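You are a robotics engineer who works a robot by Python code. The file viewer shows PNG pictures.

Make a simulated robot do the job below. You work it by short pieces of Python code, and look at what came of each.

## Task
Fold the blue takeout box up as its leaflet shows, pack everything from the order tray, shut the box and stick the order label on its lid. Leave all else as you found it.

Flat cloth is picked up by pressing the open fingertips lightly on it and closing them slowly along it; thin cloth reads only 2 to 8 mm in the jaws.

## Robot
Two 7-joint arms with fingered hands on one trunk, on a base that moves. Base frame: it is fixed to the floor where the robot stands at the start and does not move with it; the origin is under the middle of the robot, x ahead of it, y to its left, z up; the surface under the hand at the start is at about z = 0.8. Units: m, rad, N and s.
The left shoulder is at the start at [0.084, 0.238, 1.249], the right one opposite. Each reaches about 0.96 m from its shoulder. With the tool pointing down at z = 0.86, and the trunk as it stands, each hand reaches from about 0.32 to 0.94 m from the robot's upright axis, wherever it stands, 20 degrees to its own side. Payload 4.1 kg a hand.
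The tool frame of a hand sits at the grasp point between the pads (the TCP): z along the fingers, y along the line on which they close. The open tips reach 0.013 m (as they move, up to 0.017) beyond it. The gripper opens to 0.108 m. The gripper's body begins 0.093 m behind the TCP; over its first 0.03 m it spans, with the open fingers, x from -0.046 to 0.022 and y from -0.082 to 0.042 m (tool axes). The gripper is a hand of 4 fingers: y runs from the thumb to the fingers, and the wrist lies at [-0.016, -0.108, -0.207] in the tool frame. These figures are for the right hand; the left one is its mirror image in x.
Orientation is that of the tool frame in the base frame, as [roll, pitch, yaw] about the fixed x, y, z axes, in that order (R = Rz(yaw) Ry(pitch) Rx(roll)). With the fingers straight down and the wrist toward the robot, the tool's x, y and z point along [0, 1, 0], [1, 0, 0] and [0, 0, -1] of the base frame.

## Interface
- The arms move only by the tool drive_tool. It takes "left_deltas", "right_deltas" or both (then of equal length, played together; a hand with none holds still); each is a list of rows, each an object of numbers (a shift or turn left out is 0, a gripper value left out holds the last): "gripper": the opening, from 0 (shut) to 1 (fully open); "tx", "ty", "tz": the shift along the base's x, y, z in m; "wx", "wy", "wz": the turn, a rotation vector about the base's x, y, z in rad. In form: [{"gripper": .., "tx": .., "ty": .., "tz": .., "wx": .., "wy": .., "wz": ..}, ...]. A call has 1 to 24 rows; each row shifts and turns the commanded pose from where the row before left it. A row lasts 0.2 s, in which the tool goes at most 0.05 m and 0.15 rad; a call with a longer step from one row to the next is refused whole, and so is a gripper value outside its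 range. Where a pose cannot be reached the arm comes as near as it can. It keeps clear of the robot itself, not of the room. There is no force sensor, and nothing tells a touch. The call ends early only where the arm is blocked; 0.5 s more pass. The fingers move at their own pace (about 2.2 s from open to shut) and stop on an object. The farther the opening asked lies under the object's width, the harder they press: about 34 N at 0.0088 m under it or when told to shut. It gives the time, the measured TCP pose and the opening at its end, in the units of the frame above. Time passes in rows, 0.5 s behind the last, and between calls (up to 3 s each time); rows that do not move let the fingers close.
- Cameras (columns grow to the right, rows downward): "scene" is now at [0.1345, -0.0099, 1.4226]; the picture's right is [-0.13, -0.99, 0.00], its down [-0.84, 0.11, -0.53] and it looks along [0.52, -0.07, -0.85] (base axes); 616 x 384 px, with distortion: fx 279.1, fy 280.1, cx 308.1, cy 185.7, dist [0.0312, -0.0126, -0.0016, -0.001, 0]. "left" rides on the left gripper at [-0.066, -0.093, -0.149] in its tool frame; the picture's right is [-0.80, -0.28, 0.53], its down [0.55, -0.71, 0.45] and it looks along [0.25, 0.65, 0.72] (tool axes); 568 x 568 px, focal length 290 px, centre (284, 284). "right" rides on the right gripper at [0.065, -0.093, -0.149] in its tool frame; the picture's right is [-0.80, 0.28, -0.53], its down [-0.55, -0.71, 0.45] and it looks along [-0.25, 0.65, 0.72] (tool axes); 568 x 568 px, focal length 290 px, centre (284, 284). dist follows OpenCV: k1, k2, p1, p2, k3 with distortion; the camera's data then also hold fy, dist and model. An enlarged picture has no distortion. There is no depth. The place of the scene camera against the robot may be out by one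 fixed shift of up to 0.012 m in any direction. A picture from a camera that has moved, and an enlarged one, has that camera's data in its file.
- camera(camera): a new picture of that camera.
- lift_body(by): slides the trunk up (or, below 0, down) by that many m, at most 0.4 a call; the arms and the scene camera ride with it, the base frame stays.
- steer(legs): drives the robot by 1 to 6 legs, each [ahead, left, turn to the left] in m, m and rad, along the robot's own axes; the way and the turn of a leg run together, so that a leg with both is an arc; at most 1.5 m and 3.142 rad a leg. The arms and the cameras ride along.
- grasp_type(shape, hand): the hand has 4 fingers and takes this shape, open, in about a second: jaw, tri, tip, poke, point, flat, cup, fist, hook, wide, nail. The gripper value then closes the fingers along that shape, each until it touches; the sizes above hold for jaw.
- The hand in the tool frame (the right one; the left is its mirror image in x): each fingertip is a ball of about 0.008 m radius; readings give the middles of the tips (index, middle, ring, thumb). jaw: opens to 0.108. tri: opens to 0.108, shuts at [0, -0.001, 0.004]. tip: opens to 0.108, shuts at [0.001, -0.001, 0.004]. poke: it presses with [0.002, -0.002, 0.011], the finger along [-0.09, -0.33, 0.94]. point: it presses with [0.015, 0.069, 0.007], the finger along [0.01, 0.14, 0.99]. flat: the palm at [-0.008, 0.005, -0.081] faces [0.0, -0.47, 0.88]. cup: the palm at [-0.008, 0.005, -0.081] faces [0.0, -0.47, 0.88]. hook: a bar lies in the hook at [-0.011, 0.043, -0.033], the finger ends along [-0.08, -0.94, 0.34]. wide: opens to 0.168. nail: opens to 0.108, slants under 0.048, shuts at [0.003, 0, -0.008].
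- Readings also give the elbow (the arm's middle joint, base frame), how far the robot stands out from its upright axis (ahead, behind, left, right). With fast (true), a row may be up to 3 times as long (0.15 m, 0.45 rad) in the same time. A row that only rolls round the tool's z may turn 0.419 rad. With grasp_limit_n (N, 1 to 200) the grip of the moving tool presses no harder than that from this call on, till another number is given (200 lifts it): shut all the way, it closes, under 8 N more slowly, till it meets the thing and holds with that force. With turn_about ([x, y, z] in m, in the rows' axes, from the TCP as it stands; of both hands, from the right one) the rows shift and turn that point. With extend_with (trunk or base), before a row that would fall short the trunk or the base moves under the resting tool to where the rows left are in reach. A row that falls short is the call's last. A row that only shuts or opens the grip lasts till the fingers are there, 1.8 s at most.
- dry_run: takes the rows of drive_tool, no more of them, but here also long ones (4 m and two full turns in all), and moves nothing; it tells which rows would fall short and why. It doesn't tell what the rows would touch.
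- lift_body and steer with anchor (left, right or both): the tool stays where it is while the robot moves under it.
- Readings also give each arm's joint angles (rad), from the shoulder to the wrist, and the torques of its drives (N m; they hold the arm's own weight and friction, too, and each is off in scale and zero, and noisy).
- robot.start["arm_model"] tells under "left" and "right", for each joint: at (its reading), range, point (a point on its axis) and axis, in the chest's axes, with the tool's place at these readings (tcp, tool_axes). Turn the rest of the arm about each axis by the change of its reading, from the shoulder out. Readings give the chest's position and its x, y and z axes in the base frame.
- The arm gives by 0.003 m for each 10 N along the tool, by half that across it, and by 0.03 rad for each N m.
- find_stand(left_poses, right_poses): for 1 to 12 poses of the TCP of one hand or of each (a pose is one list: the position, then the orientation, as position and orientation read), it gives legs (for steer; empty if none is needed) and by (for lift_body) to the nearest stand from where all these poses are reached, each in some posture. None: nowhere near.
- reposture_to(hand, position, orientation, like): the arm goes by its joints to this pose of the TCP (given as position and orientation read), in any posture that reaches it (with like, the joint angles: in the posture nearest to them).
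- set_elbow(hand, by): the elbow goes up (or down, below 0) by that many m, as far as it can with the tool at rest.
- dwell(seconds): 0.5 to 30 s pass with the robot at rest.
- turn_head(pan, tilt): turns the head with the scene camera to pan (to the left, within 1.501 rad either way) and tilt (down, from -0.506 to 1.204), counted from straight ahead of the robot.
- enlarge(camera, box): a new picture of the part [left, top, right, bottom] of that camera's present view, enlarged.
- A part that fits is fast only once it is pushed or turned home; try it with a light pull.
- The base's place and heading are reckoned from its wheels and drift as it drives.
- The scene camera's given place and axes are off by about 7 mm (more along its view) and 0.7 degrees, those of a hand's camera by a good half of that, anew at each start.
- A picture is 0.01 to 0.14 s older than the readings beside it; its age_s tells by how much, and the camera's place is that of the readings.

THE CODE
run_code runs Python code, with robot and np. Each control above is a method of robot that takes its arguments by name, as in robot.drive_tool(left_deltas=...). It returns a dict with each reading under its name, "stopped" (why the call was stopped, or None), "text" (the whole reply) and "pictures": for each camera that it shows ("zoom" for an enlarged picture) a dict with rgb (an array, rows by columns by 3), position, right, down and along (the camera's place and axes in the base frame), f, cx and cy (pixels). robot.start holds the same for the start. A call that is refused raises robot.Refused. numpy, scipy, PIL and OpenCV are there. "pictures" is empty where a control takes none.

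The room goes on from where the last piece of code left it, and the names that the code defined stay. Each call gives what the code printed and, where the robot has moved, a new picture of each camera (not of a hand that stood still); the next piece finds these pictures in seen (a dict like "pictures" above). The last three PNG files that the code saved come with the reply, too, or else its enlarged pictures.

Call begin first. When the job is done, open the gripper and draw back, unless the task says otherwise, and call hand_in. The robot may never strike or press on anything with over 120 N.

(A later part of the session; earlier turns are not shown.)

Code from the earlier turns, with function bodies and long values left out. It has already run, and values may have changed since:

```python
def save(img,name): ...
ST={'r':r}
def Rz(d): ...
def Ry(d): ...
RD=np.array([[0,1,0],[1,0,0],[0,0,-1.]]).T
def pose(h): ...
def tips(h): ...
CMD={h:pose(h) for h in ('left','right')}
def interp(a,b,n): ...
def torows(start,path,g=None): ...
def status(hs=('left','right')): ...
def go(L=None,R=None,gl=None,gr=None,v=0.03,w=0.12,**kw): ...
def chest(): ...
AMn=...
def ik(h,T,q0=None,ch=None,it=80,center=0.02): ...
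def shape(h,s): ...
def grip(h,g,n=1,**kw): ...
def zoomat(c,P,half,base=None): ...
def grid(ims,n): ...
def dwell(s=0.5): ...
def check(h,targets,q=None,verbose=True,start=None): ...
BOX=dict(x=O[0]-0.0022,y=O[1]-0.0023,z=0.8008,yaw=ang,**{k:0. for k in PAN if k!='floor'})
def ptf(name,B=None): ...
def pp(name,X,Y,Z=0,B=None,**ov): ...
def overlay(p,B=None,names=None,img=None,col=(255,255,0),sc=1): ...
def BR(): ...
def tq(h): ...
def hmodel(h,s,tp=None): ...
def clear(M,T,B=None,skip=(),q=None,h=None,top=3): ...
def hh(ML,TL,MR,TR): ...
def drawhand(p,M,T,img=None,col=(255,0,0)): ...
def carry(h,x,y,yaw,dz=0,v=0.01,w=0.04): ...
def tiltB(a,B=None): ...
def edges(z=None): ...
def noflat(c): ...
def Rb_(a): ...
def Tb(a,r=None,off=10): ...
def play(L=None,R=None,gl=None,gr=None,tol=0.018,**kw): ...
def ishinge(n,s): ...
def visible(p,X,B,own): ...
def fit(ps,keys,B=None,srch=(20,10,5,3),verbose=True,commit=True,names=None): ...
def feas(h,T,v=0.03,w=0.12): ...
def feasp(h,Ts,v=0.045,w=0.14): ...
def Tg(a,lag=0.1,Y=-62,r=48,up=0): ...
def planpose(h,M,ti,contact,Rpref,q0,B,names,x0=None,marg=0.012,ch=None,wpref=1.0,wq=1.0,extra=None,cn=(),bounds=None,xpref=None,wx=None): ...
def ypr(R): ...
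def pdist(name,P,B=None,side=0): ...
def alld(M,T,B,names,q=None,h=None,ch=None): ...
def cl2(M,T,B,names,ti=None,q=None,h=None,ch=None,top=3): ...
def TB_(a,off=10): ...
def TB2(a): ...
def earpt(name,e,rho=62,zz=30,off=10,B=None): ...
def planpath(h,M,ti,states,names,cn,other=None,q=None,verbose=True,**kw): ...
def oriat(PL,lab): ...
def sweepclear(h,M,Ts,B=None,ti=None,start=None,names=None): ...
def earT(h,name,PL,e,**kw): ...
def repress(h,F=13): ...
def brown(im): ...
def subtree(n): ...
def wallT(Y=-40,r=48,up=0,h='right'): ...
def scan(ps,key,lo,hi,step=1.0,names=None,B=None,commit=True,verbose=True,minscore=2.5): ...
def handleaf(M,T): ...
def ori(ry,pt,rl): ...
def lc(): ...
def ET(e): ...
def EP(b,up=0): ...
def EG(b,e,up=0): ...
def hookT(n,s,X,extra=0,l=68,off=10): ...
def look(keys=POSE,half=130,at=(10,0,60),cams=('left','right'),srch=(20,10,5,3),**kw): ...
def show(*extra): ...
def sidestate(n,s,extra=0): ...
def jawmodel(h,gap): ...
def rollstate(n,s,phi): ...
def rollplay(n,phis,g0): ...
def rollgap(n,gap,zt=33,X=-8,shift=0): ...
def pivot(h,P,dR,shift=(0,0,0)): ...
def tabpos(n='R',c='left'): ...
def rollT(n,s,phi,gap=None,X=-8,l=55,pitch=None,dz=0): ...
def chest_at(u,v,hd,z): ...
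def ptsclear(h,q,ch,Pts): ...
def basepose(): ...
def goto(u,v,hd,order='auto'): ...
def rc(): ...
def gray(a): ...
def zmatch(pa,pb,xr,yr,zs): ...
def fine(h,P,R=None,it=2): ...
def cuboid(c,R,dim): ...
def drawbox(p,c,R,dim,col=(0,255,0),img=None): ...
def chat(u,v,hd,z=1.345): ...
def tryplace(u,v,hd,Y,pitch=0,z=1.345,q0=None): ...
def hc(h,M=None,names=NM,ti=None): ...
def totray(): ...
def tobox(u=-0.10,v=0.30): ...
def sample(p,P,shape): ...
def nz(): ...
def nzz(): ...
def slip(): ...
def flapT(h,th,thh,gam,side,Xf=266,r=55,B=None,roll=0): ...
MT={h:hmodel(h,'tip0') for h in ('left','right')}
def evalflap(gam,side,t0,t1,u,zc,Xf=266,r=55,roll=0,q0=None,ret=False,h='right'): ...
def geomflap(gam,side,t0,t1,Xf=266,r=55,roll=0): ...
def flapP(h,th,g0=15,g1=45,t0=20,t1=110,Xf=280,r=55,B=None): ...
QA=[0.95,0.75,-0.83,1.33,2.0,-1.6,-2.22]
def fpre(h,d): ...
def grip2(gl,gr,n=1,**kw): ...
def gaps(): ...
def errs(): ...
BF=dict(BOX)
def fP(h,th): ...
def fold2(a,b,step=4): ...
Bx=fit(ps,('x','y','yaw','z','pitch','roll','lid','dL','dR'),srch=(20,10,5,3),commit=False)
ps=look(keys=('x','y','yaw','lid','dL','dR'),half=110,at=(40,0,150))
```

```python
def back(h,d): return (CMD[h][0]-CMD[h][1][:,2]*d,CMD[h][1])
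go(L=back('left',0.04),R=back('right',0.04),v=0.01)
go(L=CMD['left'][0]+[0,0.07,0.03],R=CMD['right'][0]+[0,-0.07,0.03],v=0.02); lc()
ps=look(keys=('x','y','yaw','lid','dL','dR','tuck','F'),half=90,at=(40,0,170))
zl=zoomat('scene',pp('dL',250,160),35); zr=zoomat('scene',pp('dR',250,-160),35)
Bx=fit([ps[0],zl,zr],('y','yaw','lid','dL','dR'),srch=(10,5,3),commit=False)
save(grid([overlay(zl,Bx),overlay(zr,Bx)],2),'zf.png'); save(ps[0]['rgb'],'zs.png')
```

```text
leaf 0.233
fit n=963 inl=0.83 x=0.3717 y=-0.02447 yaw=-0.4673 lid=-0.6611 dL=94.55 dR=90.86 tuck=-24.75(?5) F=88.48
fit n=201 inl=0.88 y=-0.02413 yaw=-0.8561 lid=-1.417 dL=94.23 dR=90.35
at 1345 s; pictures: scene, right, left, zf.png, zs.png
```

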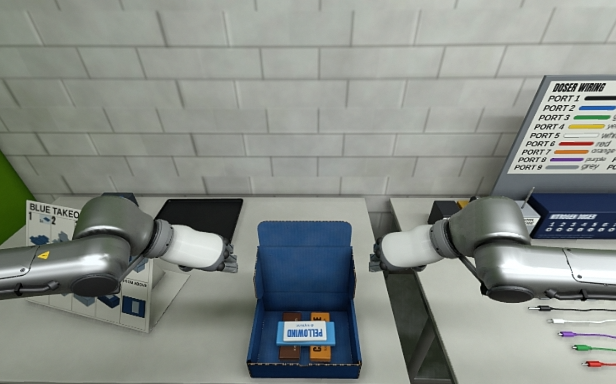

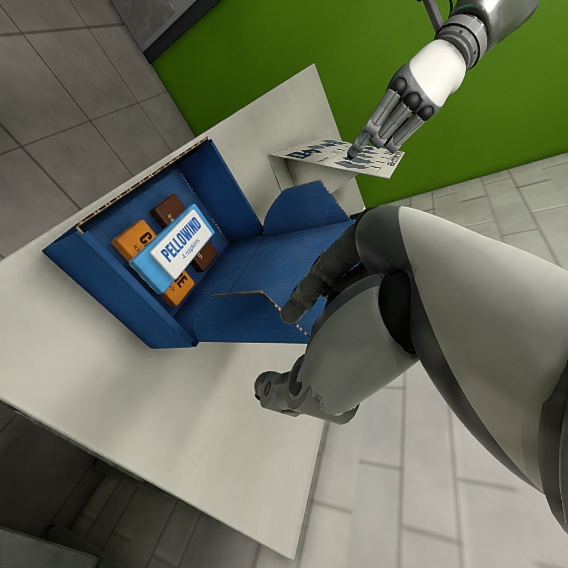

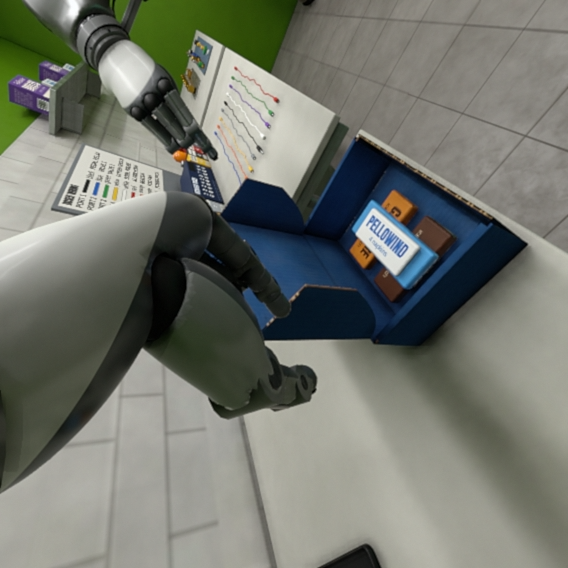

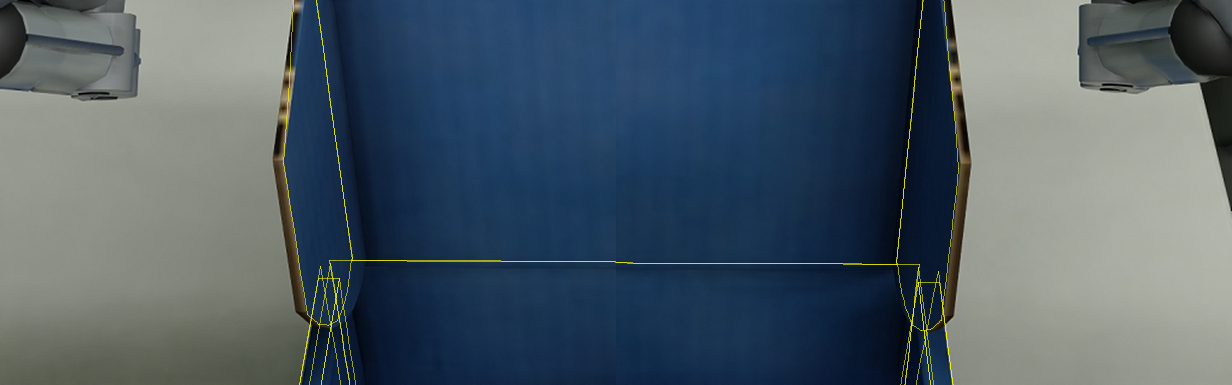

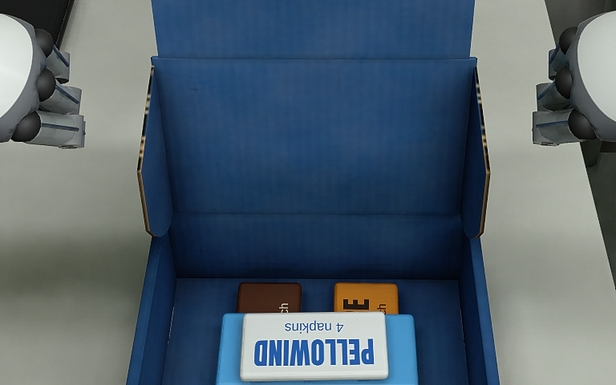

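```python
BOX.update(tuck=-1.0,F=87,y=-0.0243,yaw=-0.7,lid=-1.0,dL=93,dR=89.5)
def tuckT(ph,phh,gam,side,Y=0,r=60,B=None,h='right',**ov):
    B=dict(B or BOX,**ov); s=-1 if h=='right' else 1
    P=pp('tuck',329+r,Y,0,dict(B,tuck=ph)); Rf,_=ptf('tuck',dict(B,tuck=phh)); ex,out,ez=Rf[:,0],s*Rf[:,1],Rf[:,2]; g=np.radians(gam)
    z=-(np.cos(g)*ex+np.sin(g)*out); y=side*ez; R=np.c_[np.cross(y,z),y,z]
    return (P-R@np.array([0.002*-s,-0.003,0.0035]),R)
qn=np.array(ST['r']['right_joint angles'])
for side,t0,t1 in ((1,15,90),(-1,0,80)):
  for gam in (0,25,45):
    for u in (-0.15,-0.25):
        ch=chat(u,BOX['y'],0,1.35); best=None
        for q in (qn,QA,[1.2,1.2,-1.3,1.8,1.0,-1.0,1.3],[1.2,1.2,-1.3,1.8,-0.5,0.8,1.5]):
            qs=[];w=[0,9];c=(999,)
            for ph in np.linspace(0,102,7):
                T=tuckT(ph,t0+(t1-t0)*ph/102,gam,side,Y=-10)
                q,ep,er,P=ik('right',T,q,ch,it=50 if ph==0 else 25,center=0.01); m=AMn['right']['rng']
                w=[max(w[0],ep+0.1*er),min(w[1],np.minimum(q-m[:,0],m[:,1]-q).min())]; qs.append(q)
                c=min(c,cl2(MT['right'],T,dict(BOX,tuck=ph),['lid','dR','dL','F','SR','table'],None,q,'right',ch,top=1)[0])
            j=np.abs(np.diff(qs,axis=0)).max()
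            if w[0]<0.005 and (best is None or w[1]-0.3*j>best[0]): best=(w[1]-0.3*j,round(w[1],2),round(j,2),c,np.round(qs[0],2),np.round(qs[-1],2))
        print(side,gam,u,best and best[1:])
```

```text
1 0 -0.15 (np.float64(0.34), np.float64(0.34), (49, 'idxtip', 'lid'), array([ 1.62,  0.41, -1.7 ,  0.91, -0.93,  1.63,  0.73]), array([ 1.62,  0.33, -1.87,  1.95, -2.53,  1.47,  2.27]))
1 0 -0.25 None
1 25 -0.15 (np.float64(0.23), np.float64(0.42), (49, 'idxtip', 'lid'), array([ 1.31,  0.58, -1.04,  1.45,  1.98, -1.61, -2.19]), array([ 0.91,  0.7 , -1.6 ,  2.2 , -0.03, -1.27, -1.56]))
1 25 -0.25 (np.float64(0.23), np.float64(0.6), (49, 'idxtip', 'lid'), array([ 1.47,  0.3 , -1.06,  0.67,  1.93, -1.78, -2.6 ]), array([ 0.97,  0.68, -1.49,  1.96,  0.12, -1.05, -1.67]))
1 45 -0.15 (np.float64(0.27), np.float64(0.48), (49, 'idx1', 'dR'), array([ 1.29,  0.67, -1.37,  1.1 , -0.77,  1.43,  0.19]), array([ 0.91,  0.87, -1.21,  2.07, -2.59,  0.79,  0.86]))
1 45 -0.25 (np.float64(0.19), np.float64(0.54), (49, 'idx1', 'dR'), array([ 1.33,  0.33, -0.74,  0.69,  1.88, -1.82, -2.81]), array([ 0.84,  0.77, -1.3 ,  1.95,  0.37, -0.71, -2.22]))
-1 0 -0.15 (np.float64(0.26), np.float64(0.41), (49, 'idxtip', 'lid'), array([ 1.09,  0.53, -1.06,  1.94,  0.67, -1.72,  1.42]), array([ 0.48,  0.4 , -1.33,  1.59, -1.46, -1.45,  1.9 ]))
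-1 0 -0.25 (np.float64(0.51), np.float64(0.38), (49, 'idxtip', 'lid'), array([ 1.22,  0.49, -1.11,  1.57,  0.75, -1.48,  1.27]), array([ 0.65,  0.38, -1.32,  1.36, -1.33, -1.38,  2.06]))
-1 25 -0.15 (np.float64(0.32), np.float64(0.39), (49, 'idxtip', 'lid'), array([ 1.55,  0.89, -1.81,  2.05,  0.65, -0.78,  2.16]), array([ 0.53,  0.62, -1.35,  1.64, -1.59, -1.17,  2.38]))
-1 25 -0.25 (np.float64(0.43), np.float64(0.47), (49, 'idxtip', 'lid'), array([ 1.7 ,  0.75, -1.99,  1.7 ,  0.86, -0.48,  2.05]), array([ 0.63,  0.55, -1.25,  1.38, -1.62, -1.03,  2.57]))
-1 45 -0.15 (np.float64(0.38), np.float64(0.42), (35, 'palm', 'dR'), array([ 0.69,  0.66, -0.78,  2.05,  0.65, -1.05,  1.54]), array([-0.06,  0.  , -0.36,  1.61, -0.57,  0.57,  0.82]))
-1 45 -0.25 (np.float64(0.43), np.float64(0.36), (35, 'palm', 'dR'), array([ 0.87,  0.63, -0.83,  1.7 ,  0.83, -0.89,  1.39]), array([ 0.2 ,  0.03, -0.33,  1.35, -0.39,  0.58,  0.74]))
at 1345 s; pictures: none, as the robot has not moved
```

```python
TP=dict(gam=30,t0=12,t1=82,pm=95,Y=-10,r=61)
def tP(ph,B=None,**ov): return tuckT(ph,TP['t0']+(TP['t1']-TP['t0'])*ph/TP['pm'],TP['gam'],1,TP['Y'],TP['r'],B,**ov)
T0=tP(-1); Tpre=(T0[0]-T0[1][:,2]*0.06,T0[1])
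Tup=(np.array([0.38,-0.19,1.17]),CMD['right'][1])
M35=hmodel('right','tip.35')
print(sweepclear('right',M35,[Tup,Tpre]),np.round(Tpre[0],3))
print(robot.dry_run(right_deltas=torows(CMD['right'],[Tup,Tpre,T0]+[tP(p) for p in np.linspace(0,95,10)]))['text'][:300])
go(L=CMD['left'][0]+[-0.02,0.05,0.06],R=Tup); lc()
go(R=Tpre,w=0.1); print(fine('right',Tpre[0])); status()
ps=look(keys=('x','y','yaw','lid','tuck'),half=110,at=(40,0,200)); save(overlay(ps[2],BOX),'zr.png'); save(overlay(ps[0],BOX),'zs.png')
```

```text
(34, 'thumbtip', 'tuck') [ 0.465 -0.065  1.161]
every row is in reach
right fingertips at the last pose, as now bent (base frame): [[0.323, -0.479, 1.015], [0.282, -0.506, 1.056], [0.264, -0.498, 1.063], [0.331, -0.476, 1.069]]
leaf 0.264
[-0.9 -0.7  0.5]
left p [0.3709 0.2075 1.1288] err [-2.2 -1.  -0.9] rot [0.1 0.  0.1] gap 0.0389 elb [0.06 0.57 1.4 ] q [0.977, 1.553, -1.127, 2.419, 1.494, -0.565, -0.714]
right p [ 0.4638 -0.0662  1.1613] err [ 1.4 -1.7  0.7] rot [-0.1  0.   0.1] gap 0.0368 elb [ 0.3  -0.4   1.35] q [1.372, 0.712, -1.045, 1.501, 2.189, -1.599, -2.225]
fit n=976 inl=0.66 x=0.3694 y=-0.02409 yaw=-0.7122 lid=-2.054 tuck=-1.678
at 1353 s; pictures: scene, right, left, zr.png, zs.png
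```

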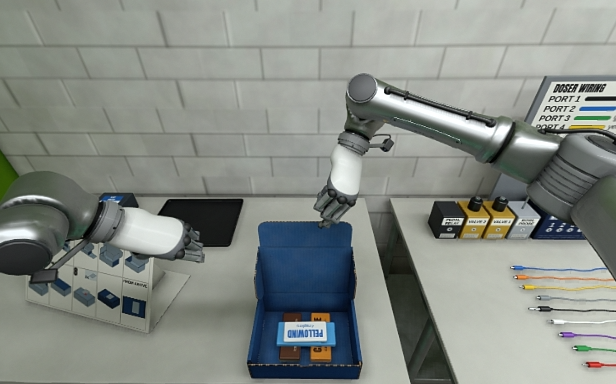

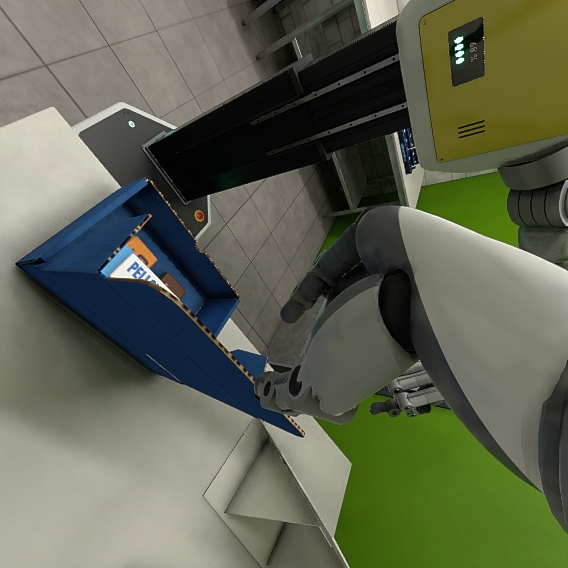

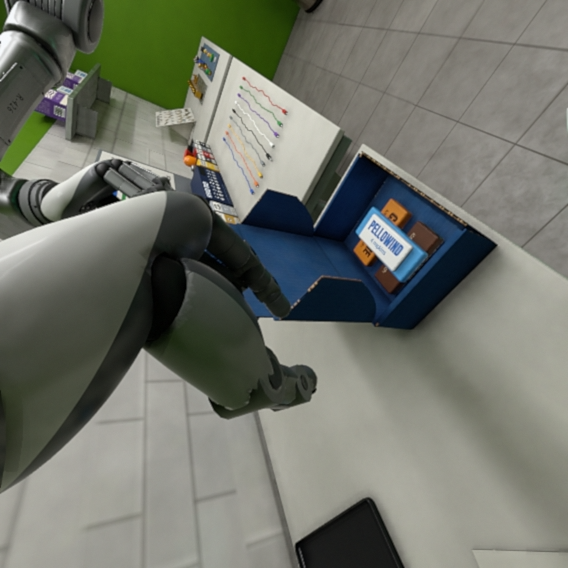

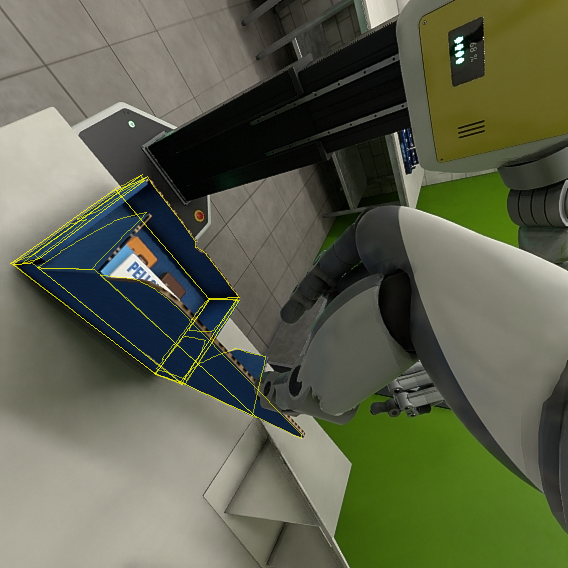

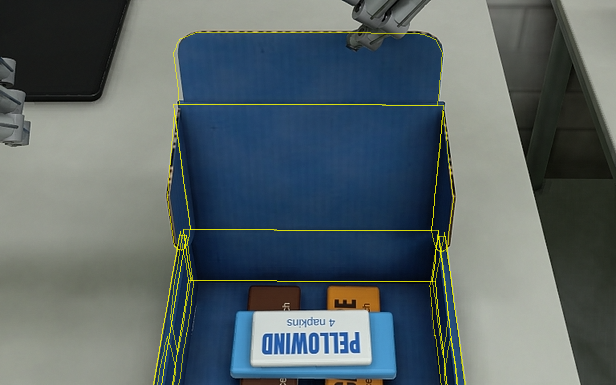

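```python
BF=dict(BOX); l0=BF['lid']
def tQ(ph): return tP(ph,BF,lid=l0+np.interp(ph,[-1,8,40,95],[0,4,2,0]))
T0=tQ(-1); go(R=(T0[0]-T0[1][:,2]*0.025,T0[1]),v=0.015); print(fine('right',T0[0]-T0[1][:,2]*0.025))
go(R=T0,v=0.01); grip('right',0,2,grasp_limit_n=12); dwell(); print(gaps(),errs())
def foldt(a,b,step=4):
    ths=np.linspace(a,b,int(np.ceil(abs(b-a)/step))+1)[1:]
    play(R=[tQ(t) for t in ths]); BOX['tuck']=b; print(b,gaps(),errs())
foldt(-1,11,2); foldt(11,45)
ps=look(keys=('x','y','yaw','lid','tuck'),half=110,at=(40,0,200)); save(overlay(ps[2],BOX),'zr.png'); save(overlay(ps[0],BOX),'zs.png')
```

```text
[ 0.7  0.4 -0.4]
[0.0389, 0.0] [[-2.0, -1.1, -1.1], [0.3, 1.0, -1.0]]
11 [0.0389, 0.0] [[-2.1, -1.0, -1.1], [0.8, 1.6, 0.5]]
45 [0.0389, 0.0015] [[-2.0, -0.7, -0.2], [-0.0, 1.2, 4.9]]
fit n=936 inl=0.66 x=0.3731 y=-0.02425 yaw=-0.8153 lid=6.134 tuck=21.64
at 1363 s; pictures: scene, right, zr.png, zs.png
```

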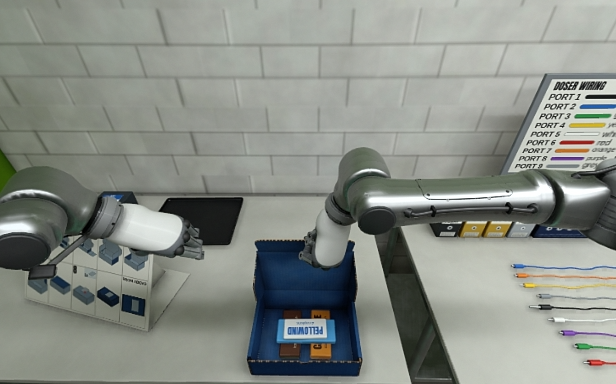

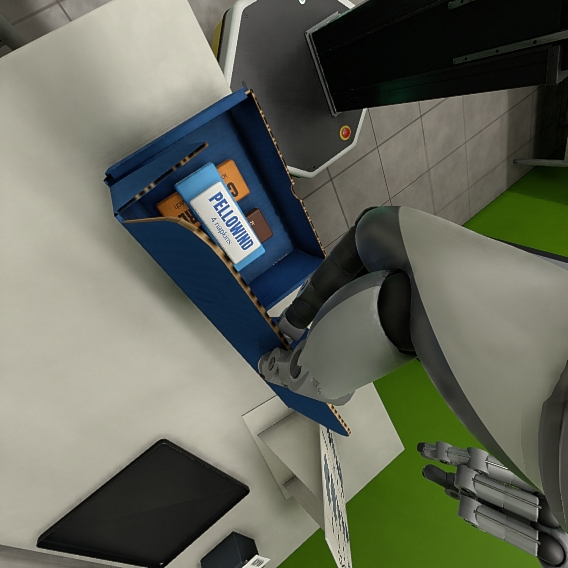

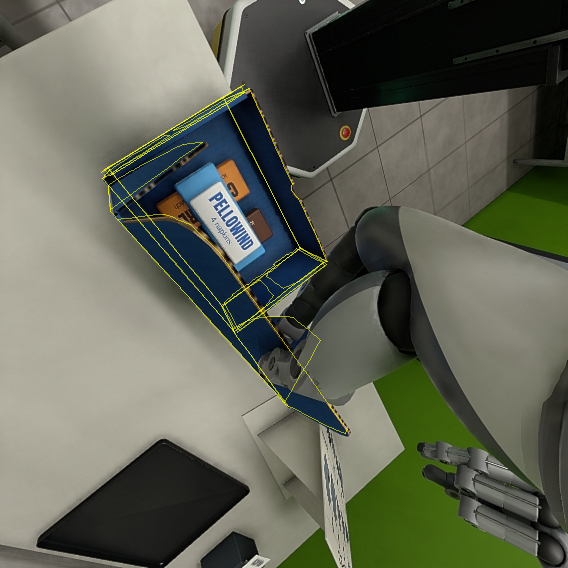

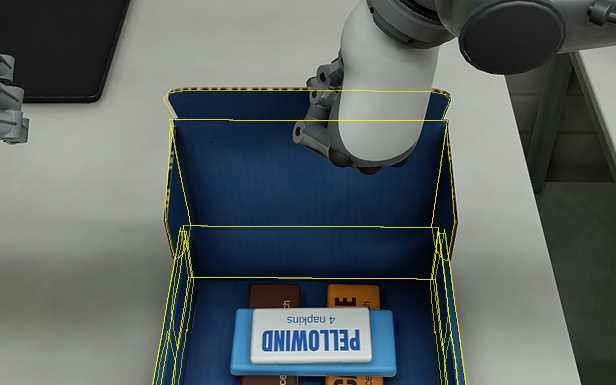

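```python
def inpan(n,P,B=None):
    R,t=ptf(n,B or BOX); return (R.T@(np.array(P)-t))*1000
print(chest()[0]); tp=tips('right'); print(np.round([inpan('tuck',tp[i]) for i in (0,3)],1)); print(np.round(np.array(ST['r']['right_fingertips'])[[0,3]]*1000,1))
for c in ([ps[0]],[ps[1]],[ps[2]],ps[:2]):
    Bx=fit(c,('lid','tuck','x') if len(c)>1 else ('lid','tuck'),srch=(10,5,3),commit=False)
save(overlay(ps[1],BOX),'zl.png')
```

```text
[-0.1468 -0.0326  1.3428]
[[384.5 -10.6   5.3]
 [390.   -6.3  -8. ]]
[[  3.9  -0.2   2.9]
 [ -0.4 -14.6   4. ]]
fit n=171 inl=0.82 lid=4.16 tuck=26.92
fit n=359 inl=0.61 lid=8.051 tuck=17.56
fit n=371 inl=0.81 lid=6.127 tuck=20.1
fit n=503 inl=0.72 lid=9.939 tuck=14.02 x=0.3782
at 1363 s; pictures: zl.png
```

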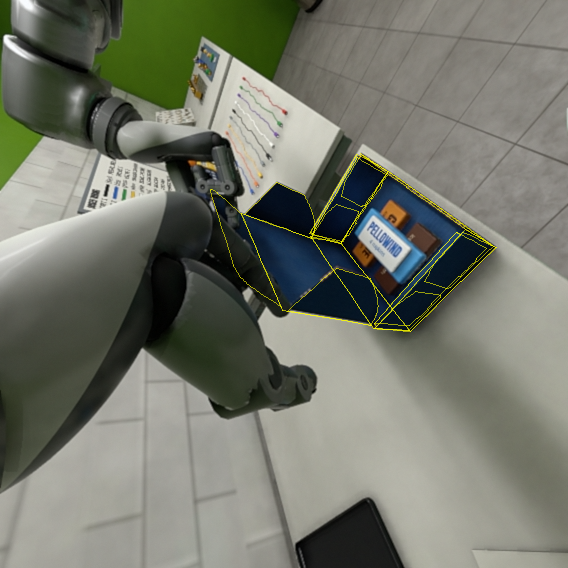

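```python
a=45
for b in (53,61,70,80):
    foldt(a,b); a=b; e=pose('right')[0]-CMD['right'][0]; print('   ',np.round(np.array(ST['r']['right_fingertips'])[[0,3]]*1000,1).tolist())
    if np.linalg.norm(e)>0.008: break
BOX['tuck']=a-10; BOX['lid']=2
ps=look(keys=('x','y','yaw','lid','tuck'),half=110,at=(40,0,200)); save(overlay(ps[2],BOX),'zr.png'); save(overlay(ps[0],BOX),'zs.png'); save(overlay(ps[1],BOX),'zl.png')
```

```text
53 [0.0389, 0.0007] [[-1.6, -0.4, -0.3], [0.3, 1.0, 2.8]]
    [[3.9, -0.2, 2.9], [0.0, -14.2, 2.7]]
61 [0.0389, 0.0006] [[-1.5, -1.1, -0.1], [0.2, 1.8, 3.6]]
    [[2.6, 0.8, 3.7], [-0.4, -12.3, 3.9]]
70 [0.0389, 0.0002] [[-1.5, -0.9, -0.1], [-0.1, 0.7, 2.7]]
    [[2.6, 0.8, 3.7], [-0.4, -12.3, 3.9]]
80 [0.0389, 0.0003] [[-1.5, -0.9, -0.1], [0.3, 1.9, 3.0]]
    [[2.7, 1.4, 3.8], [0.4, -11.4, 3.0]]
fit n=906 inl=0.67 x=0.3758 y=-0.02428 yaw=-0.7203 lid=1.3 tuck=76.97
at 1368 s; pictures: scene, right, zr.png, zs.png, zl.png
```

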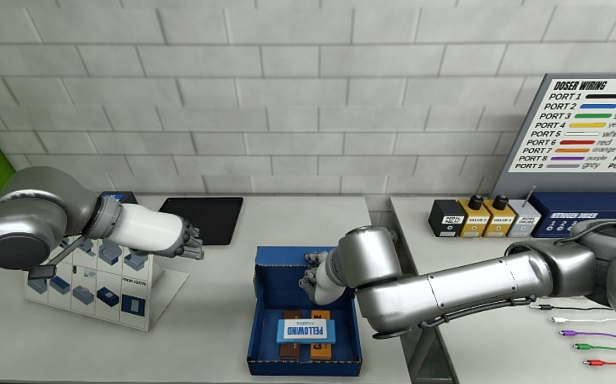

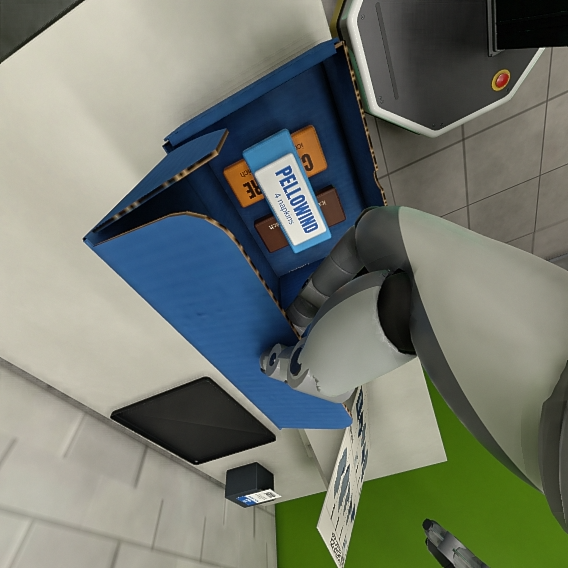

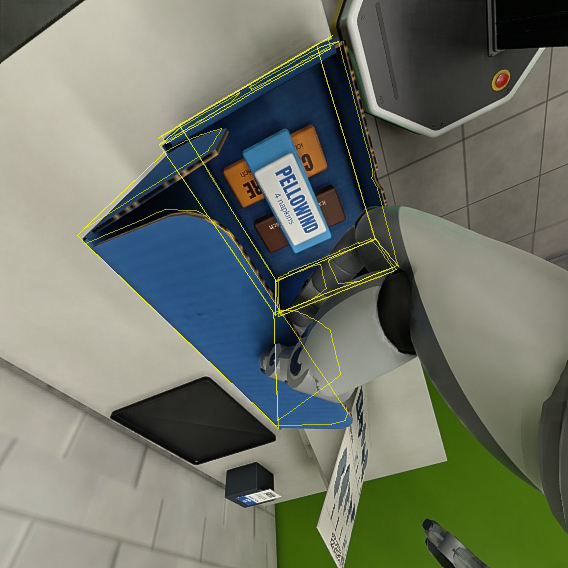

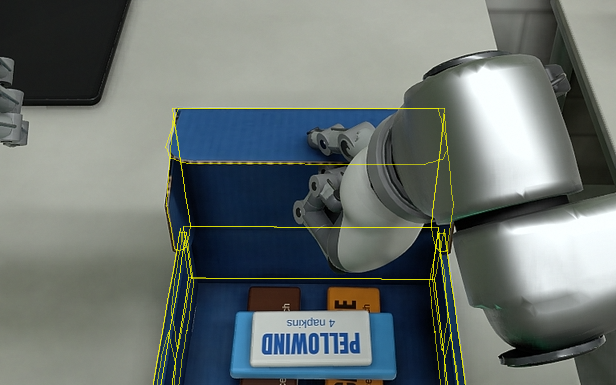

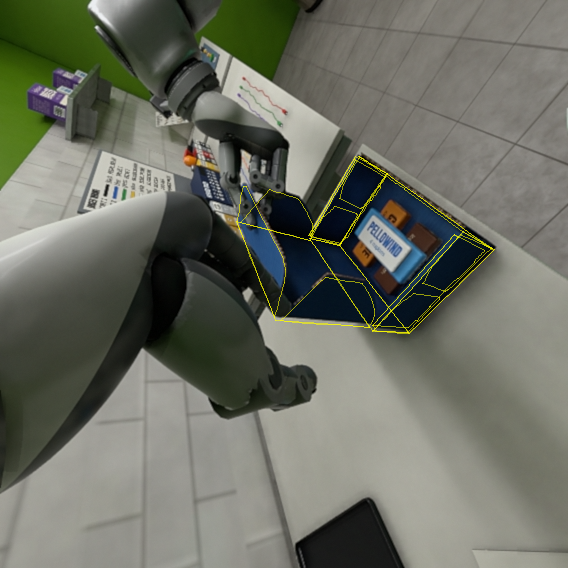

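```python
foldt(80,97); BOX['tuck']=94
ps=look(keys=('x','y','yaw','lid','tuck'),half=110,at=(40,0,200)); save(overlay(ps[0],BOX),'zs0.png'); t_load=tq('right')
foldt(97,62); grip('right',0.35,2); dwell()
go(R=back('right',0.05),v=0.012); BOX['tuck']=62
ps=look(keys=('x','y','yaw','lid','tuck','dL','dR'),half=110,at=(40,0,200)); save(overlay(ps[2],BOX),'zr.png'); save(overlay(ps[0],BOX),'zs.png'); status()
```

```text
97 [0.0389, 0.0002] [[-1.4, -0.4, -0.3], [0.3, 0.6, 0.4]]
fit n=870 inl=0.59 x=0.3743 y=-0.02379 yaw=-0.27 lid=0.2322 tuck=97.06
62 [0.0389, 0.0002] [[-1.4, -0.4, -0.9], [0.2, 1.3, 0.7]]
fit n=864 inl=0.69 x=0.3768 y=-0.02508 yaw=-1.078 lid=0.6448 tuck=61.12 dL=94.01 dR=93.67
left p [0.3714 0.2077 1.1289] err [-1.7 -0.8 -0.8] rot [0.1 0.  0.1] gap 0.0389 elb [0.06 0.56 1.39] q [0.993, 1.56, -1.121, 2.419, 1.522, -0.574, -0.721]
right p [ 0.3764 -0.0588  1.1025] err [1.1 0.3 0.4] rot [-0.2 -0.1 -0.1] gap 0.0383 elb [ 0.25 -0.49  1.31] q [1.201, 0.927, -1.337, 2.44, 1.007, -1.159, -1.676]
at 1377 s; pictures: scene, right, zs0.png, zr.png, zs.png
```

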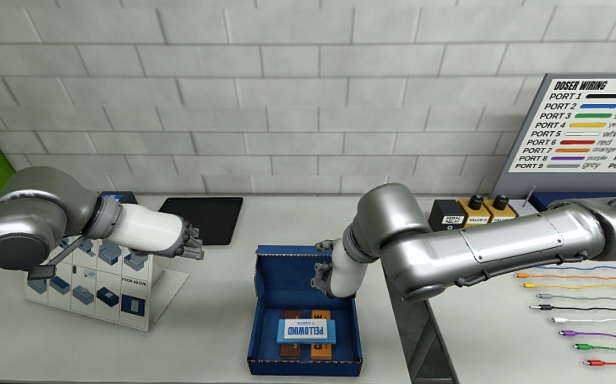

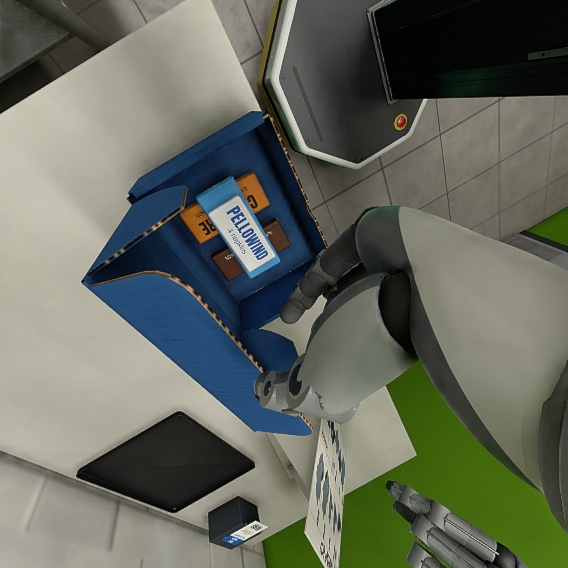

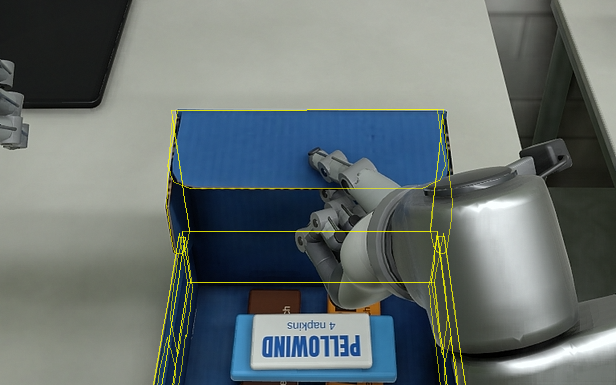

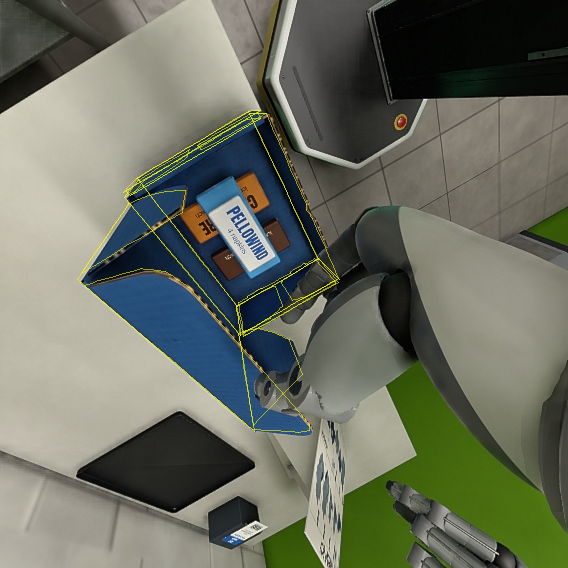

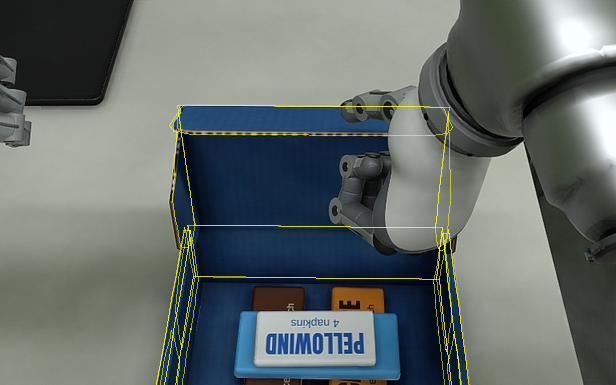

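```python
BOX.update(x=0.3755,y=-0.0245,yaw=-0.8,lid=0.3,tuck=61,dL=93,dR=91)
MP={h:hmodel(h,'poke') for h in ('left','right')}
def lidof(al,B=None): return 180-al-(B or BOX)['B']     # crease angle for lid elevation al
def pokeT(h,P,R): return (np.array(P)-R@np.array([0.0025*(1 if h=='right' else -1),0,0.0032]),R)
def lidT(al,yaw,tb,L=105,Y=15,off=0,B=None,h='left'):
    B=B or BOX; return pokeT(h,pp('lid',166.5+L,Y,-10.5-off,dict(B,lid=lidof(al,B))),BR()@Ry(tb)@Rz(yaw)@RD)
def tkT(al,ph,yaw,pt,r=56,Y=0,off=0,B=None):
    B=B or BOX; return pokeT('right',pp('tuck',329+r,Y,-10.5-off,dict(B,lid=lidof(al,B),tuck=ph)),BR()@Ry(pt)@Rz(yaw)@RD)
NM2=['lid','tuck','dL','dR','F','SL','SR','B','table']
def runpath(h,Ts,Bs,ch,seeds):
    best=None; m=AMn[h]['rng']
    for q in seeds:
        qs=[];w=[0,9];c=(999,)
        for i,(T,B) in enumerate(zip(Ts,Bs)):
            q,ep,er,P=ik(h,T,q,ch,it=50 if i==0 else 25,center=0.01)
            w=[max(w[0],ep+0.1*er),min(w[1],np.minimum(q-m[:,0],m[:,1]-q).min())]; qs.append(q)
            if w[0]>0.005: break
        if w[0]>0.005: continue
        j=np.abs(np.diff(qs,axis=0)).max()
        if best is None or w[1]-0.3*j>best[0]: best=(w[1]-0.3*j,round(float(w[1]),2),round(float(j),2),qs)
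    return best
ALS=(92,80,65,50,35,20,0)
for yaw in (-90,-70,-50):
  for tb0 in (20,30,40):
    Ts=[lidT(al,yaw,np.interp(al,[30,92],[0,tb0])) for al in ALS]; Bs=[dict(BOX,lid=lidof(al),tuck=61 if al>40 else 100) for al in ALS]
    M=MP['left']; keep=[i for i,n in enumerate(M[2]) if n not in('idxtip','idx2')]; Mk=(M[0][keep],M[1][keep],[M[2][i] for i in keep])
    c=min(cl2(Mk,T,B,NM2,top=1)[0] for T,B in zip(Ts,Bs)); s=''
    for u in (-0.15,-0.22):
        b=runpath('left',Ts,Bs,chat(u,-0.033,0,1.343),[QA,[1.0,1.0,-1.1,1.8,1.5,-0.6,-0.7]]); s+=' | %s %s'%(u,b and (b[1:3],np.round(b[3][0],1).tolist(),np.round(b[3][-1],1).tolist()))
    print(yaw,tb0,c,s)
ST2=((45,61),(45,80),(45,101),(33,100),(20,99))
for yaw in (0,30,60,90):
  for pt in (-35,-50):
    Ts=[tkT(al,ph,yaw,pt) for al,ph in ST2]; Bs=[dict(BOX,lid=lidof(al),tuck=ph) for al,ph in ST2]
    M=MP['right']; keep=[i for i,n in enumerate(M[2]) if n not in('idxtip','idx2')]; Mk=(M[0][keep],M[1][keep],[M[2][i] for i in keep])
    c=min(cl2(Mk,T,B,NM2,top=1)[0] for T,B in zip(Ts,Bs)); s=''
    for u in (-0.15,-0.22):
        b=runpath('right',Ts,Bs,chat(u,-0.033,0,1.343),[[0.5,0.8,-1.1,2.0,0.2,-1.0,0.5],[0.8,1.0,-1.1,2.0,1.0,-0.6,-0.7]]); s+=' | %s %s'%(u,b and (b[1:3],np.round(b[3][0],1).tolist(),np.round(b[3][-1],1).tolist()))
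    print(yaw,pt,c,s)
```

```text
-90 20 (5, 'th2', 'lid')  | -0.15 ((0.58, 0.22), [1.1, 0.5, -1.0, 1.2, 1.9, -1.3, -0.7], [0.8, 0.7, -1.2, 1.9, 1.2, -0.9, -0.4]) | -0.22 None
-90 30 (10, 'th2', 'lid')  | -0.15 ((0.52, 0.34), [1.2, 0.4, -1.0, 0.9, 2.0, -1.5, -0.8], [0.8, 0.7, -1.2, 1.9, 1.2, -0.9, -0.4]) | -0.22 None
-90 40 (15, 'th2', 'lid')  | -0.15 None | -0.22 None
-70 20 (-3, 'th1', 'tuck')  | -0.15 ((0.49, 0.22), [1.1, 0.6, -1.1, 1.4, 1.7, -1.1, -0.2], [0.8, 0.7, -1.3, 2.0, 0.8, -0.8, 0.2]) | -0.22 ((0.71, 0.27), [1.2, 0.4, -1.0, 1.0, 1.8, -1.2, -0.5], [0.8, 0.7, -1.2, 1.8, 1.0, -0.8, -0.0])
-70 30 (3, 'th2', 'lid')  | -0.15 ((0.49, 0.28), [1.2, 0.5, -1.1, 1.2, 1.8, -1.3, -0.3], [0.8, 0.7, -1.3, 2.0, 0.8, -0.8, 0.2]) | -0.22 ((0.4, 0.58), [1.3, 0.2, -0.7, 0.4, 1.6, -1.5, -0.7], [0.7, 0.6, -1.0, 1.8, 1.0, -1.0, -0.1])
-70 40 (9, 'th2', 'lid')  | -0.15 ((0.49, 0.38), [1.2, 0.4, -1.0, 0.9, 1.9, -1.4, -0.4], [0.8, 0.7, -1.3, 2.0, 0.8, -0.8, 0.2]) | -0.22 None
-50 20 (-10, 'th2', 'lid')  | -0.15 ((0.44, 0.22), [1.1, 0.6, -1.2, 1.6, 1.4, -1.0, 0.3], [0.7, 0.7, -1.3, 2.0, 0.5, -0.9, 0.7]) | -0.22 ((0.64, 0.22), [1.2, 0.5, -1.2, 1.2, 1.6, -1.1, 0.0], [0.8, 0.7, -1.3, 1.8, 0.6, -0.8, 0.6])
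-50 30 (-5, 'th2', 'lid')  | -0.15 ((0.44, 0.29), [1.2, 0.6, -1.2, 1.4, 1.6, -1.1, 0.2], [0.7, 0.7, -1.3, 2.0, 0.5, -0.9, 0.7]) | -0.22 ((0.64, 0.34), [1.3, 0.4, -1.1, 0.9, 1.7, -1.2, -0.1], [0.8, 0.7, -1.3, 1.8, 0.6, -0.8, 0.6])
-50 40 (4, 'th2', 'lid')  | -0.15 ((0.44, 0.37), [1.2, 0.5, -1.2, 1.2, 1.8, -1.3, 0.1], [0.8, 0.7, -1.3, 2.0, 0.5, -0.9, 0.7]) | -0.22 None
0 -35 (2, 'ring1', 'tuck')  | -0.15 ((0.46, 0.13), [-0.0, 0.1, -1.1, 2.1, -1.1, -1.3, 1.1], [-0.1, 0.2, -1.1, 1.8, -1.2, -1.1, 1.4]) | -0.22 ((0.54, 0.12), [0.1, 0.1, -1.0, 2.0, -0.9, -1.3, 1.1], [0.1, 0.2, -1.0, 1.7, -1.1, -1.1, 1.4])
0 -50 (15, 'ring1', 'tuck')  | -0.15 ((0.59, 0.13), [-0.1, 0.2, -1.1, 1.9, -1.4, -1.1, 1.4], [-0.1, 0.2, -1.1, 1.6, -1.5, -1.1, 1.7]) | -0.22 ((0.56, 0.13), [0.0, 0.2, -1.0, 1.8, -1.3, -1.1, 1.4], [0.1, 0.2, -1.0, 1.5, -1.5, -1.1, 1.8])
30 -35 (-6, 'ring1', 'tuck')  | -0.15 ((0.31, 0.13), [-0.1, 0.2, -1.0, 2.2, -0.7, -1.0, 0.4], [-0.1, 0.2, -1.0, 1.9, -0.9, -0.8, 0.7]) | -0.22 ((0.42, 0.11), [0.1, 0.2, -0.9, 2.1, -0.6, -1.0, 0.4], [0.0, 0.2, -0.9, 1.8, -0.8, -0.8, 0.7])
30 -50 (9, 'ring1', 'tuck')  | -0.15 ((0.45, 0.16), [0.0, 0.4, -1.2, 2.1, -1.1, -1.0, 0.9], [-0.0, 0.4, -1.1, 1.7, -1.4, -0.8, 1.3]) | -0.22 ((0.55, 0.16), [0.2, 0.4, -1.1, 2.0, -1.0, -0.9, 0.9], [0.1, 0.3, -1.1, 1.6, -1.3, -0.8, 1.3])
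60 -35 (-5, 'ring1', 'tuck')  | -0.15 ((0.19, 0.11), [0.4, 0.6, -1.3, 2.3, -0.3, -1.2, 0.4], [0.2, 0.5, -1.3, 2.0, -0.5, -0.9, 0.5]) | -0.22 ((0.32, 0.1), [0.5, 0.6, -1.2, 2.2, -0.2, -1.1, 0.4], [0.3, 0.5, -1.2, 1.9, -0.4, -0.8, 0.5])
60 -50 (10, 'ring1', 'tuck')  | -0.15 ((0.3, 0.13), [0.3, 0.5, -1.3, 2.2, -0.7, -1.0, 0.4], [0.1, 0.5, -1.2, 1.9, -1.0, -0.7, 0.6]) | -0.22 ((0.41, 0.13), [0.4, 0.5, -1.2, 2.1, -0.6, -0.9, 0.4], [0.2, 0.5, -1.1, 1.8, -0.9, -0.6, 0.6])
90 -35 (4, 'ring1', 'tuck')  | -0.15 ((0.13, 0.09), [0.7, 0.7, -1.4, 2.4, 0.1, -1.1, 0.1], [0.5, 0.6, -1.4, 2.1, -0.1, -0.9, 0.1]) | -0.22 ((0.28, 0.08), [0.8, 0.7, -1.3, 2.2, 0.3, -1.0, 0.1], [0.6, 0.6, -1.4, 2.0, 0.1, -0.8, -0.0])
90 -50 (16, 'ring1', 'tuck')  | -0.15 ((0.17, 0.1), [0.6, 0.7, -1.5, 2.3, -0.3, -1.1, 0.0], [0.4, 0.6, -1.4, 2.1, -0.5, -0.8, 0.0]) | -0.22 ((0.31, 0.1), [0.7, 0.7, -1.4, 2.2, -0.1, -1.0, 0.0], [0.5, 0.6, -1.3, 1.9, -0.3, -0.7, 0.0])
at 1377 s; pictures: none, as the robot has not moved
```

```python
YL=-97; YR=65; PR=-50
def lT(al,off=0,B=None,L=105): return lidT(al,YL,np.interp(al,[30,92],[0,28]),L=L,off=off,B=B)
def rT(al,ph,off=0,B=None,r=56): return tkT(al,ph,YR,PR,r=r,off=off,B=B)
Rsb=(np.array([0.27,-0.20,1.06]),rT(45,61)[1])
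print(sweepclear('right',M35,[(np.array([0.33,-0.14,1.12]),CMD['right'][1]),Rsb],names=NM2))
print(robot.dry_run(right_deltas=torows(CMD['right'],[(np.array([0.33,-0.14,1.12]),CMD['right'][1]),Rsb,rT(45,61,30),rT(45,61),rT(45,80),rT(45,101),rT(33,100),rT(20,99),rT(20,99,40)]))['text'][:300])
L1=(np.array([0.46,0.15,1.15]),lT(92)[1]); L2=(lT(92,40)[0]+[0,0.03,0.12],lT(92)[1]); L3=lT(92,20)
print(sweepclear('left',MP['left'],[L1,L2,L3],names=NM2)); _=check('left',[L1,L2,L3])
print(robot.dry_run(left_deltas=torows(CMD['left'],[L1,L2,L3]+[lT(a) for a in (92,80,65,50,35,20,0)]))['text'][:300])
```

```text
(34, 'thumbtip', 'tuck')
right hand would fall short: row 1 (row 1: joint 3, 4 at its end (1 is at the shoulder); short by 0.008 m and 0.0 rad; another posture of the arm reaches the last pose; with extend_with the robot looks for a place from which the rows are in reach)
right fingertips at the last pose, as now bent (base
(20, 'idxtip', 'lid')
left [0.46 0.15 1.15] q [ 1.32  0.85 -1.09  1.26  2.33 -1.63 -0.83] ep,er,leaf,arms [0.    0.    0.204 0.226] elb [0.27 0.39 1.34]
left [0.522 0.018 1.108] q [ 1.4   0.39 -1.02  0.69  2.14 -1.69 -0.94] ep,er,leaf,arms [0.    0.    0.212 0.225] elb [0.32 0.23 1.32]
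left [ 0.502 -0.012  0.988] q [ 1.27  0.23 -0.98  0.56  1.99 -1.6  -1.07] ep,er,leaf,arms [0.    0.    0.208 0.196] elb [0.31 0.18 1.25]
every row is in reach
left fingertips at the last pose, as now bent (base frame): [[0.277, -0.492, 0.892], [0.286, -0.461, 0.947], [0.303, -0.456, 0.956], [0.277, -0.438, 0.893]]
at 1377 s; pictures: scene
```

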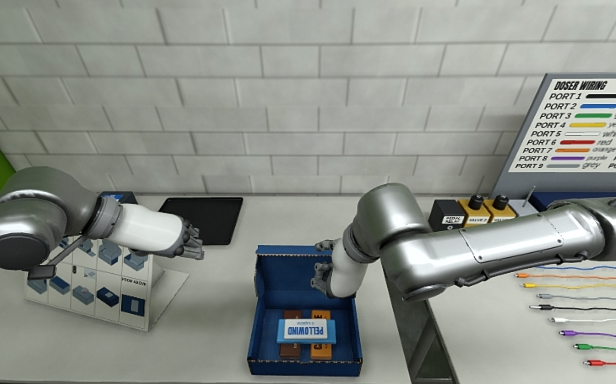

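```python
YL=-92
Rq=rT(45,61)[1]; Rmid=interp(CMD['right'],(CMD['right'][0],Rq),2)[0][1]
Ra=(np.array([0.385,-0.20,1.11]),CMD['right'][1]); Rb=(np.array([0.36,-0.24,1.06]),Rmid); Rsb=(np.array([0.31,-0.22,1.02]),Rq)
print(sweepclear('right',M35,[Ra,Rb,Rsb],names=NM2))
print(robot.dry_run(right_deltas=torows(CMD['right'],[Ra,Rb,Rsb,rT(45,61,30),rT(45,61),rT(45,80),rT(45,101),rT(33,100),rT(20,99),rT(20,99,40)]))['text'][:300])
q=np.array([1.32,0.85,-1.09,1.26,2.33,-1.63,-0.83]); M=MP['left']; keep=[i for i,n in enumerate(M[2]) if n not in('idxtip','idx2')]; Mk=(M[0][keep],M[1][keep],[M[2][i] for i in keep])
for al in (92,85,75,60,45,20,0):
    T=lT(al); q,ep,er,P=ik('left',T,q,center=0.005); print(al,np.round(q,2),cl2(Mk,T,dict(BOX,lid=lidof(al),tuck=61 if al>40 else 99),NM2,None,q,'left',top=2), cl2((Mk[0][-8:],Mk[1][-8:],Mk[2][-8:]),T,dict(BOX,lid=lidof(al)),NM2,None,q,'left',top=1))
```

```text
(29, 'idxtip', 'tuck')
every row is in reach
right fingertips at the last pose, as now bent (base frame): [[0.177, -0.474, 0.903], [0.138, -0.512, 0.935], [0.142, -0.522, 0.952], [0.171, -0.524, 0.888]]
92 [ 1.19  0.39 -1.04  0.95  2.   -1.45 -0.81] [(10, 'th2', 'lid'), (20, 'idx1', 'tuck')] [(76, 'wrist', 'lid')]
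85 [ 1.13  0.45 -1.    1.15  1.92 -1.39 -0.73] [(12, 'th2', 'lid'), (24, 'idx1', 'tuck')] [(80, 'wrist', 'lid')]
75 [ 1.08  0.53 -1.    1.36  1.84 -1.31 -0.65] [(14, 'th2', 'lid'), (28, 'th2', 'tuck')] [(85, 'wrist', 'lid')]
60 [ 1.02  0.62 -1.04  1.61  1.71 -1.17 -0.55] [(18, 'th2', 'lid'), (34, 'th2', 'tuck')] [(93, 'wrist', 'lid')]
45 [ 0.96  0.68 -1.09  1.8   1.54 -1.06 -0.47] [(22, 'th2', 'lid'), (38, 'th2', 'tuck')] [(102, 'wrist', 'lid')]
20 [ 0.87  0.71 -1.17  1.93  1.29 -0.95 -0.38] [(27, 'th2', 'lid'), (48, 'th2', 'tuck')] [(117, 'wrist', 'lid')]
0 [ 0.82  0.68 -1.2   1.9   1.24 -0.91 -0.4 ] [(31, 'th2', 'lid'), (58, 'th2', 'tuck')] [(119, 'wrist', 'lid')]
at 1377 s; pictures: scene
```

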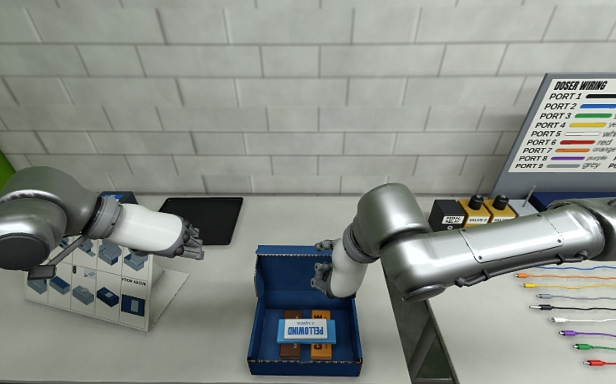

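```python
go(R=Ra); go(R=Rb); go(R=Rsb)
shape('right','poke'); shape('left','poke'); dwell(1)
print([np.round(np.array(ST['r'][h+'_fingertips'])*1000,1).tolist() for h in ('left','right')],gaps())
L1=(np.array([0.46,0.15,1.15]),lT(92)[1]); L2=(lT(92,35)[0]+[0,0.03,0.12],lT(92)[1]); L3=lT(92,18)
go(L=L1); lc(); go(L=L2); go(L=L3,v=0.02); status()
ps=look(keys=('x','y','yaw','lid','tuck','dL','dR'),half=110,at=(20,0,150)); save(overlay(ps[2],BOX),'zr.png'); save(overlay(ps[0],BOX),'zs.png')
```

```text
[[[-3.1, -0.7, 3.0], [10.7, -4.0, -51.2], [28.1, -8.2, -59.9], [-6.3, -3.1, -43.1]], [[3.3, -1.2, 3.2], [-8.8, -3.9, -50.8], [-27.1, -7.1, -59.2], [6.1, -4.0, -44.3]]] [0.0, 0.0002]
leaf 0.205
left p [ 0.4994 -0.0122  0.9887] err [-0.5 -0.8  0.4] rot [ 0.1  0.2 -0.2] gap 0.0 elb [0.31 0.22 1.26] q [1.293, 0.353, -1.192, 0.778, 2.168, -1.442, -0.927]
right p [ 0.3102 -0.2192  1.0214] err [0.2 0.8 1.4] rot [ 0.1 -0.1 -0.1] gap 0.0002 elb [-0.15 -0.5   1.04] q [-0.257, 0.681, -0.515, 2.506, 0.112, -0.658, -0.48]
fit n=935 inl=0.76 x=0.3733 y=-0.02546 yaw=-1.407 lid=-0.7377 tuck=62.42 dL=93.42 dR=91.43
at 1396 s; pictures: scene, right, left, zr.png, zs.png
```

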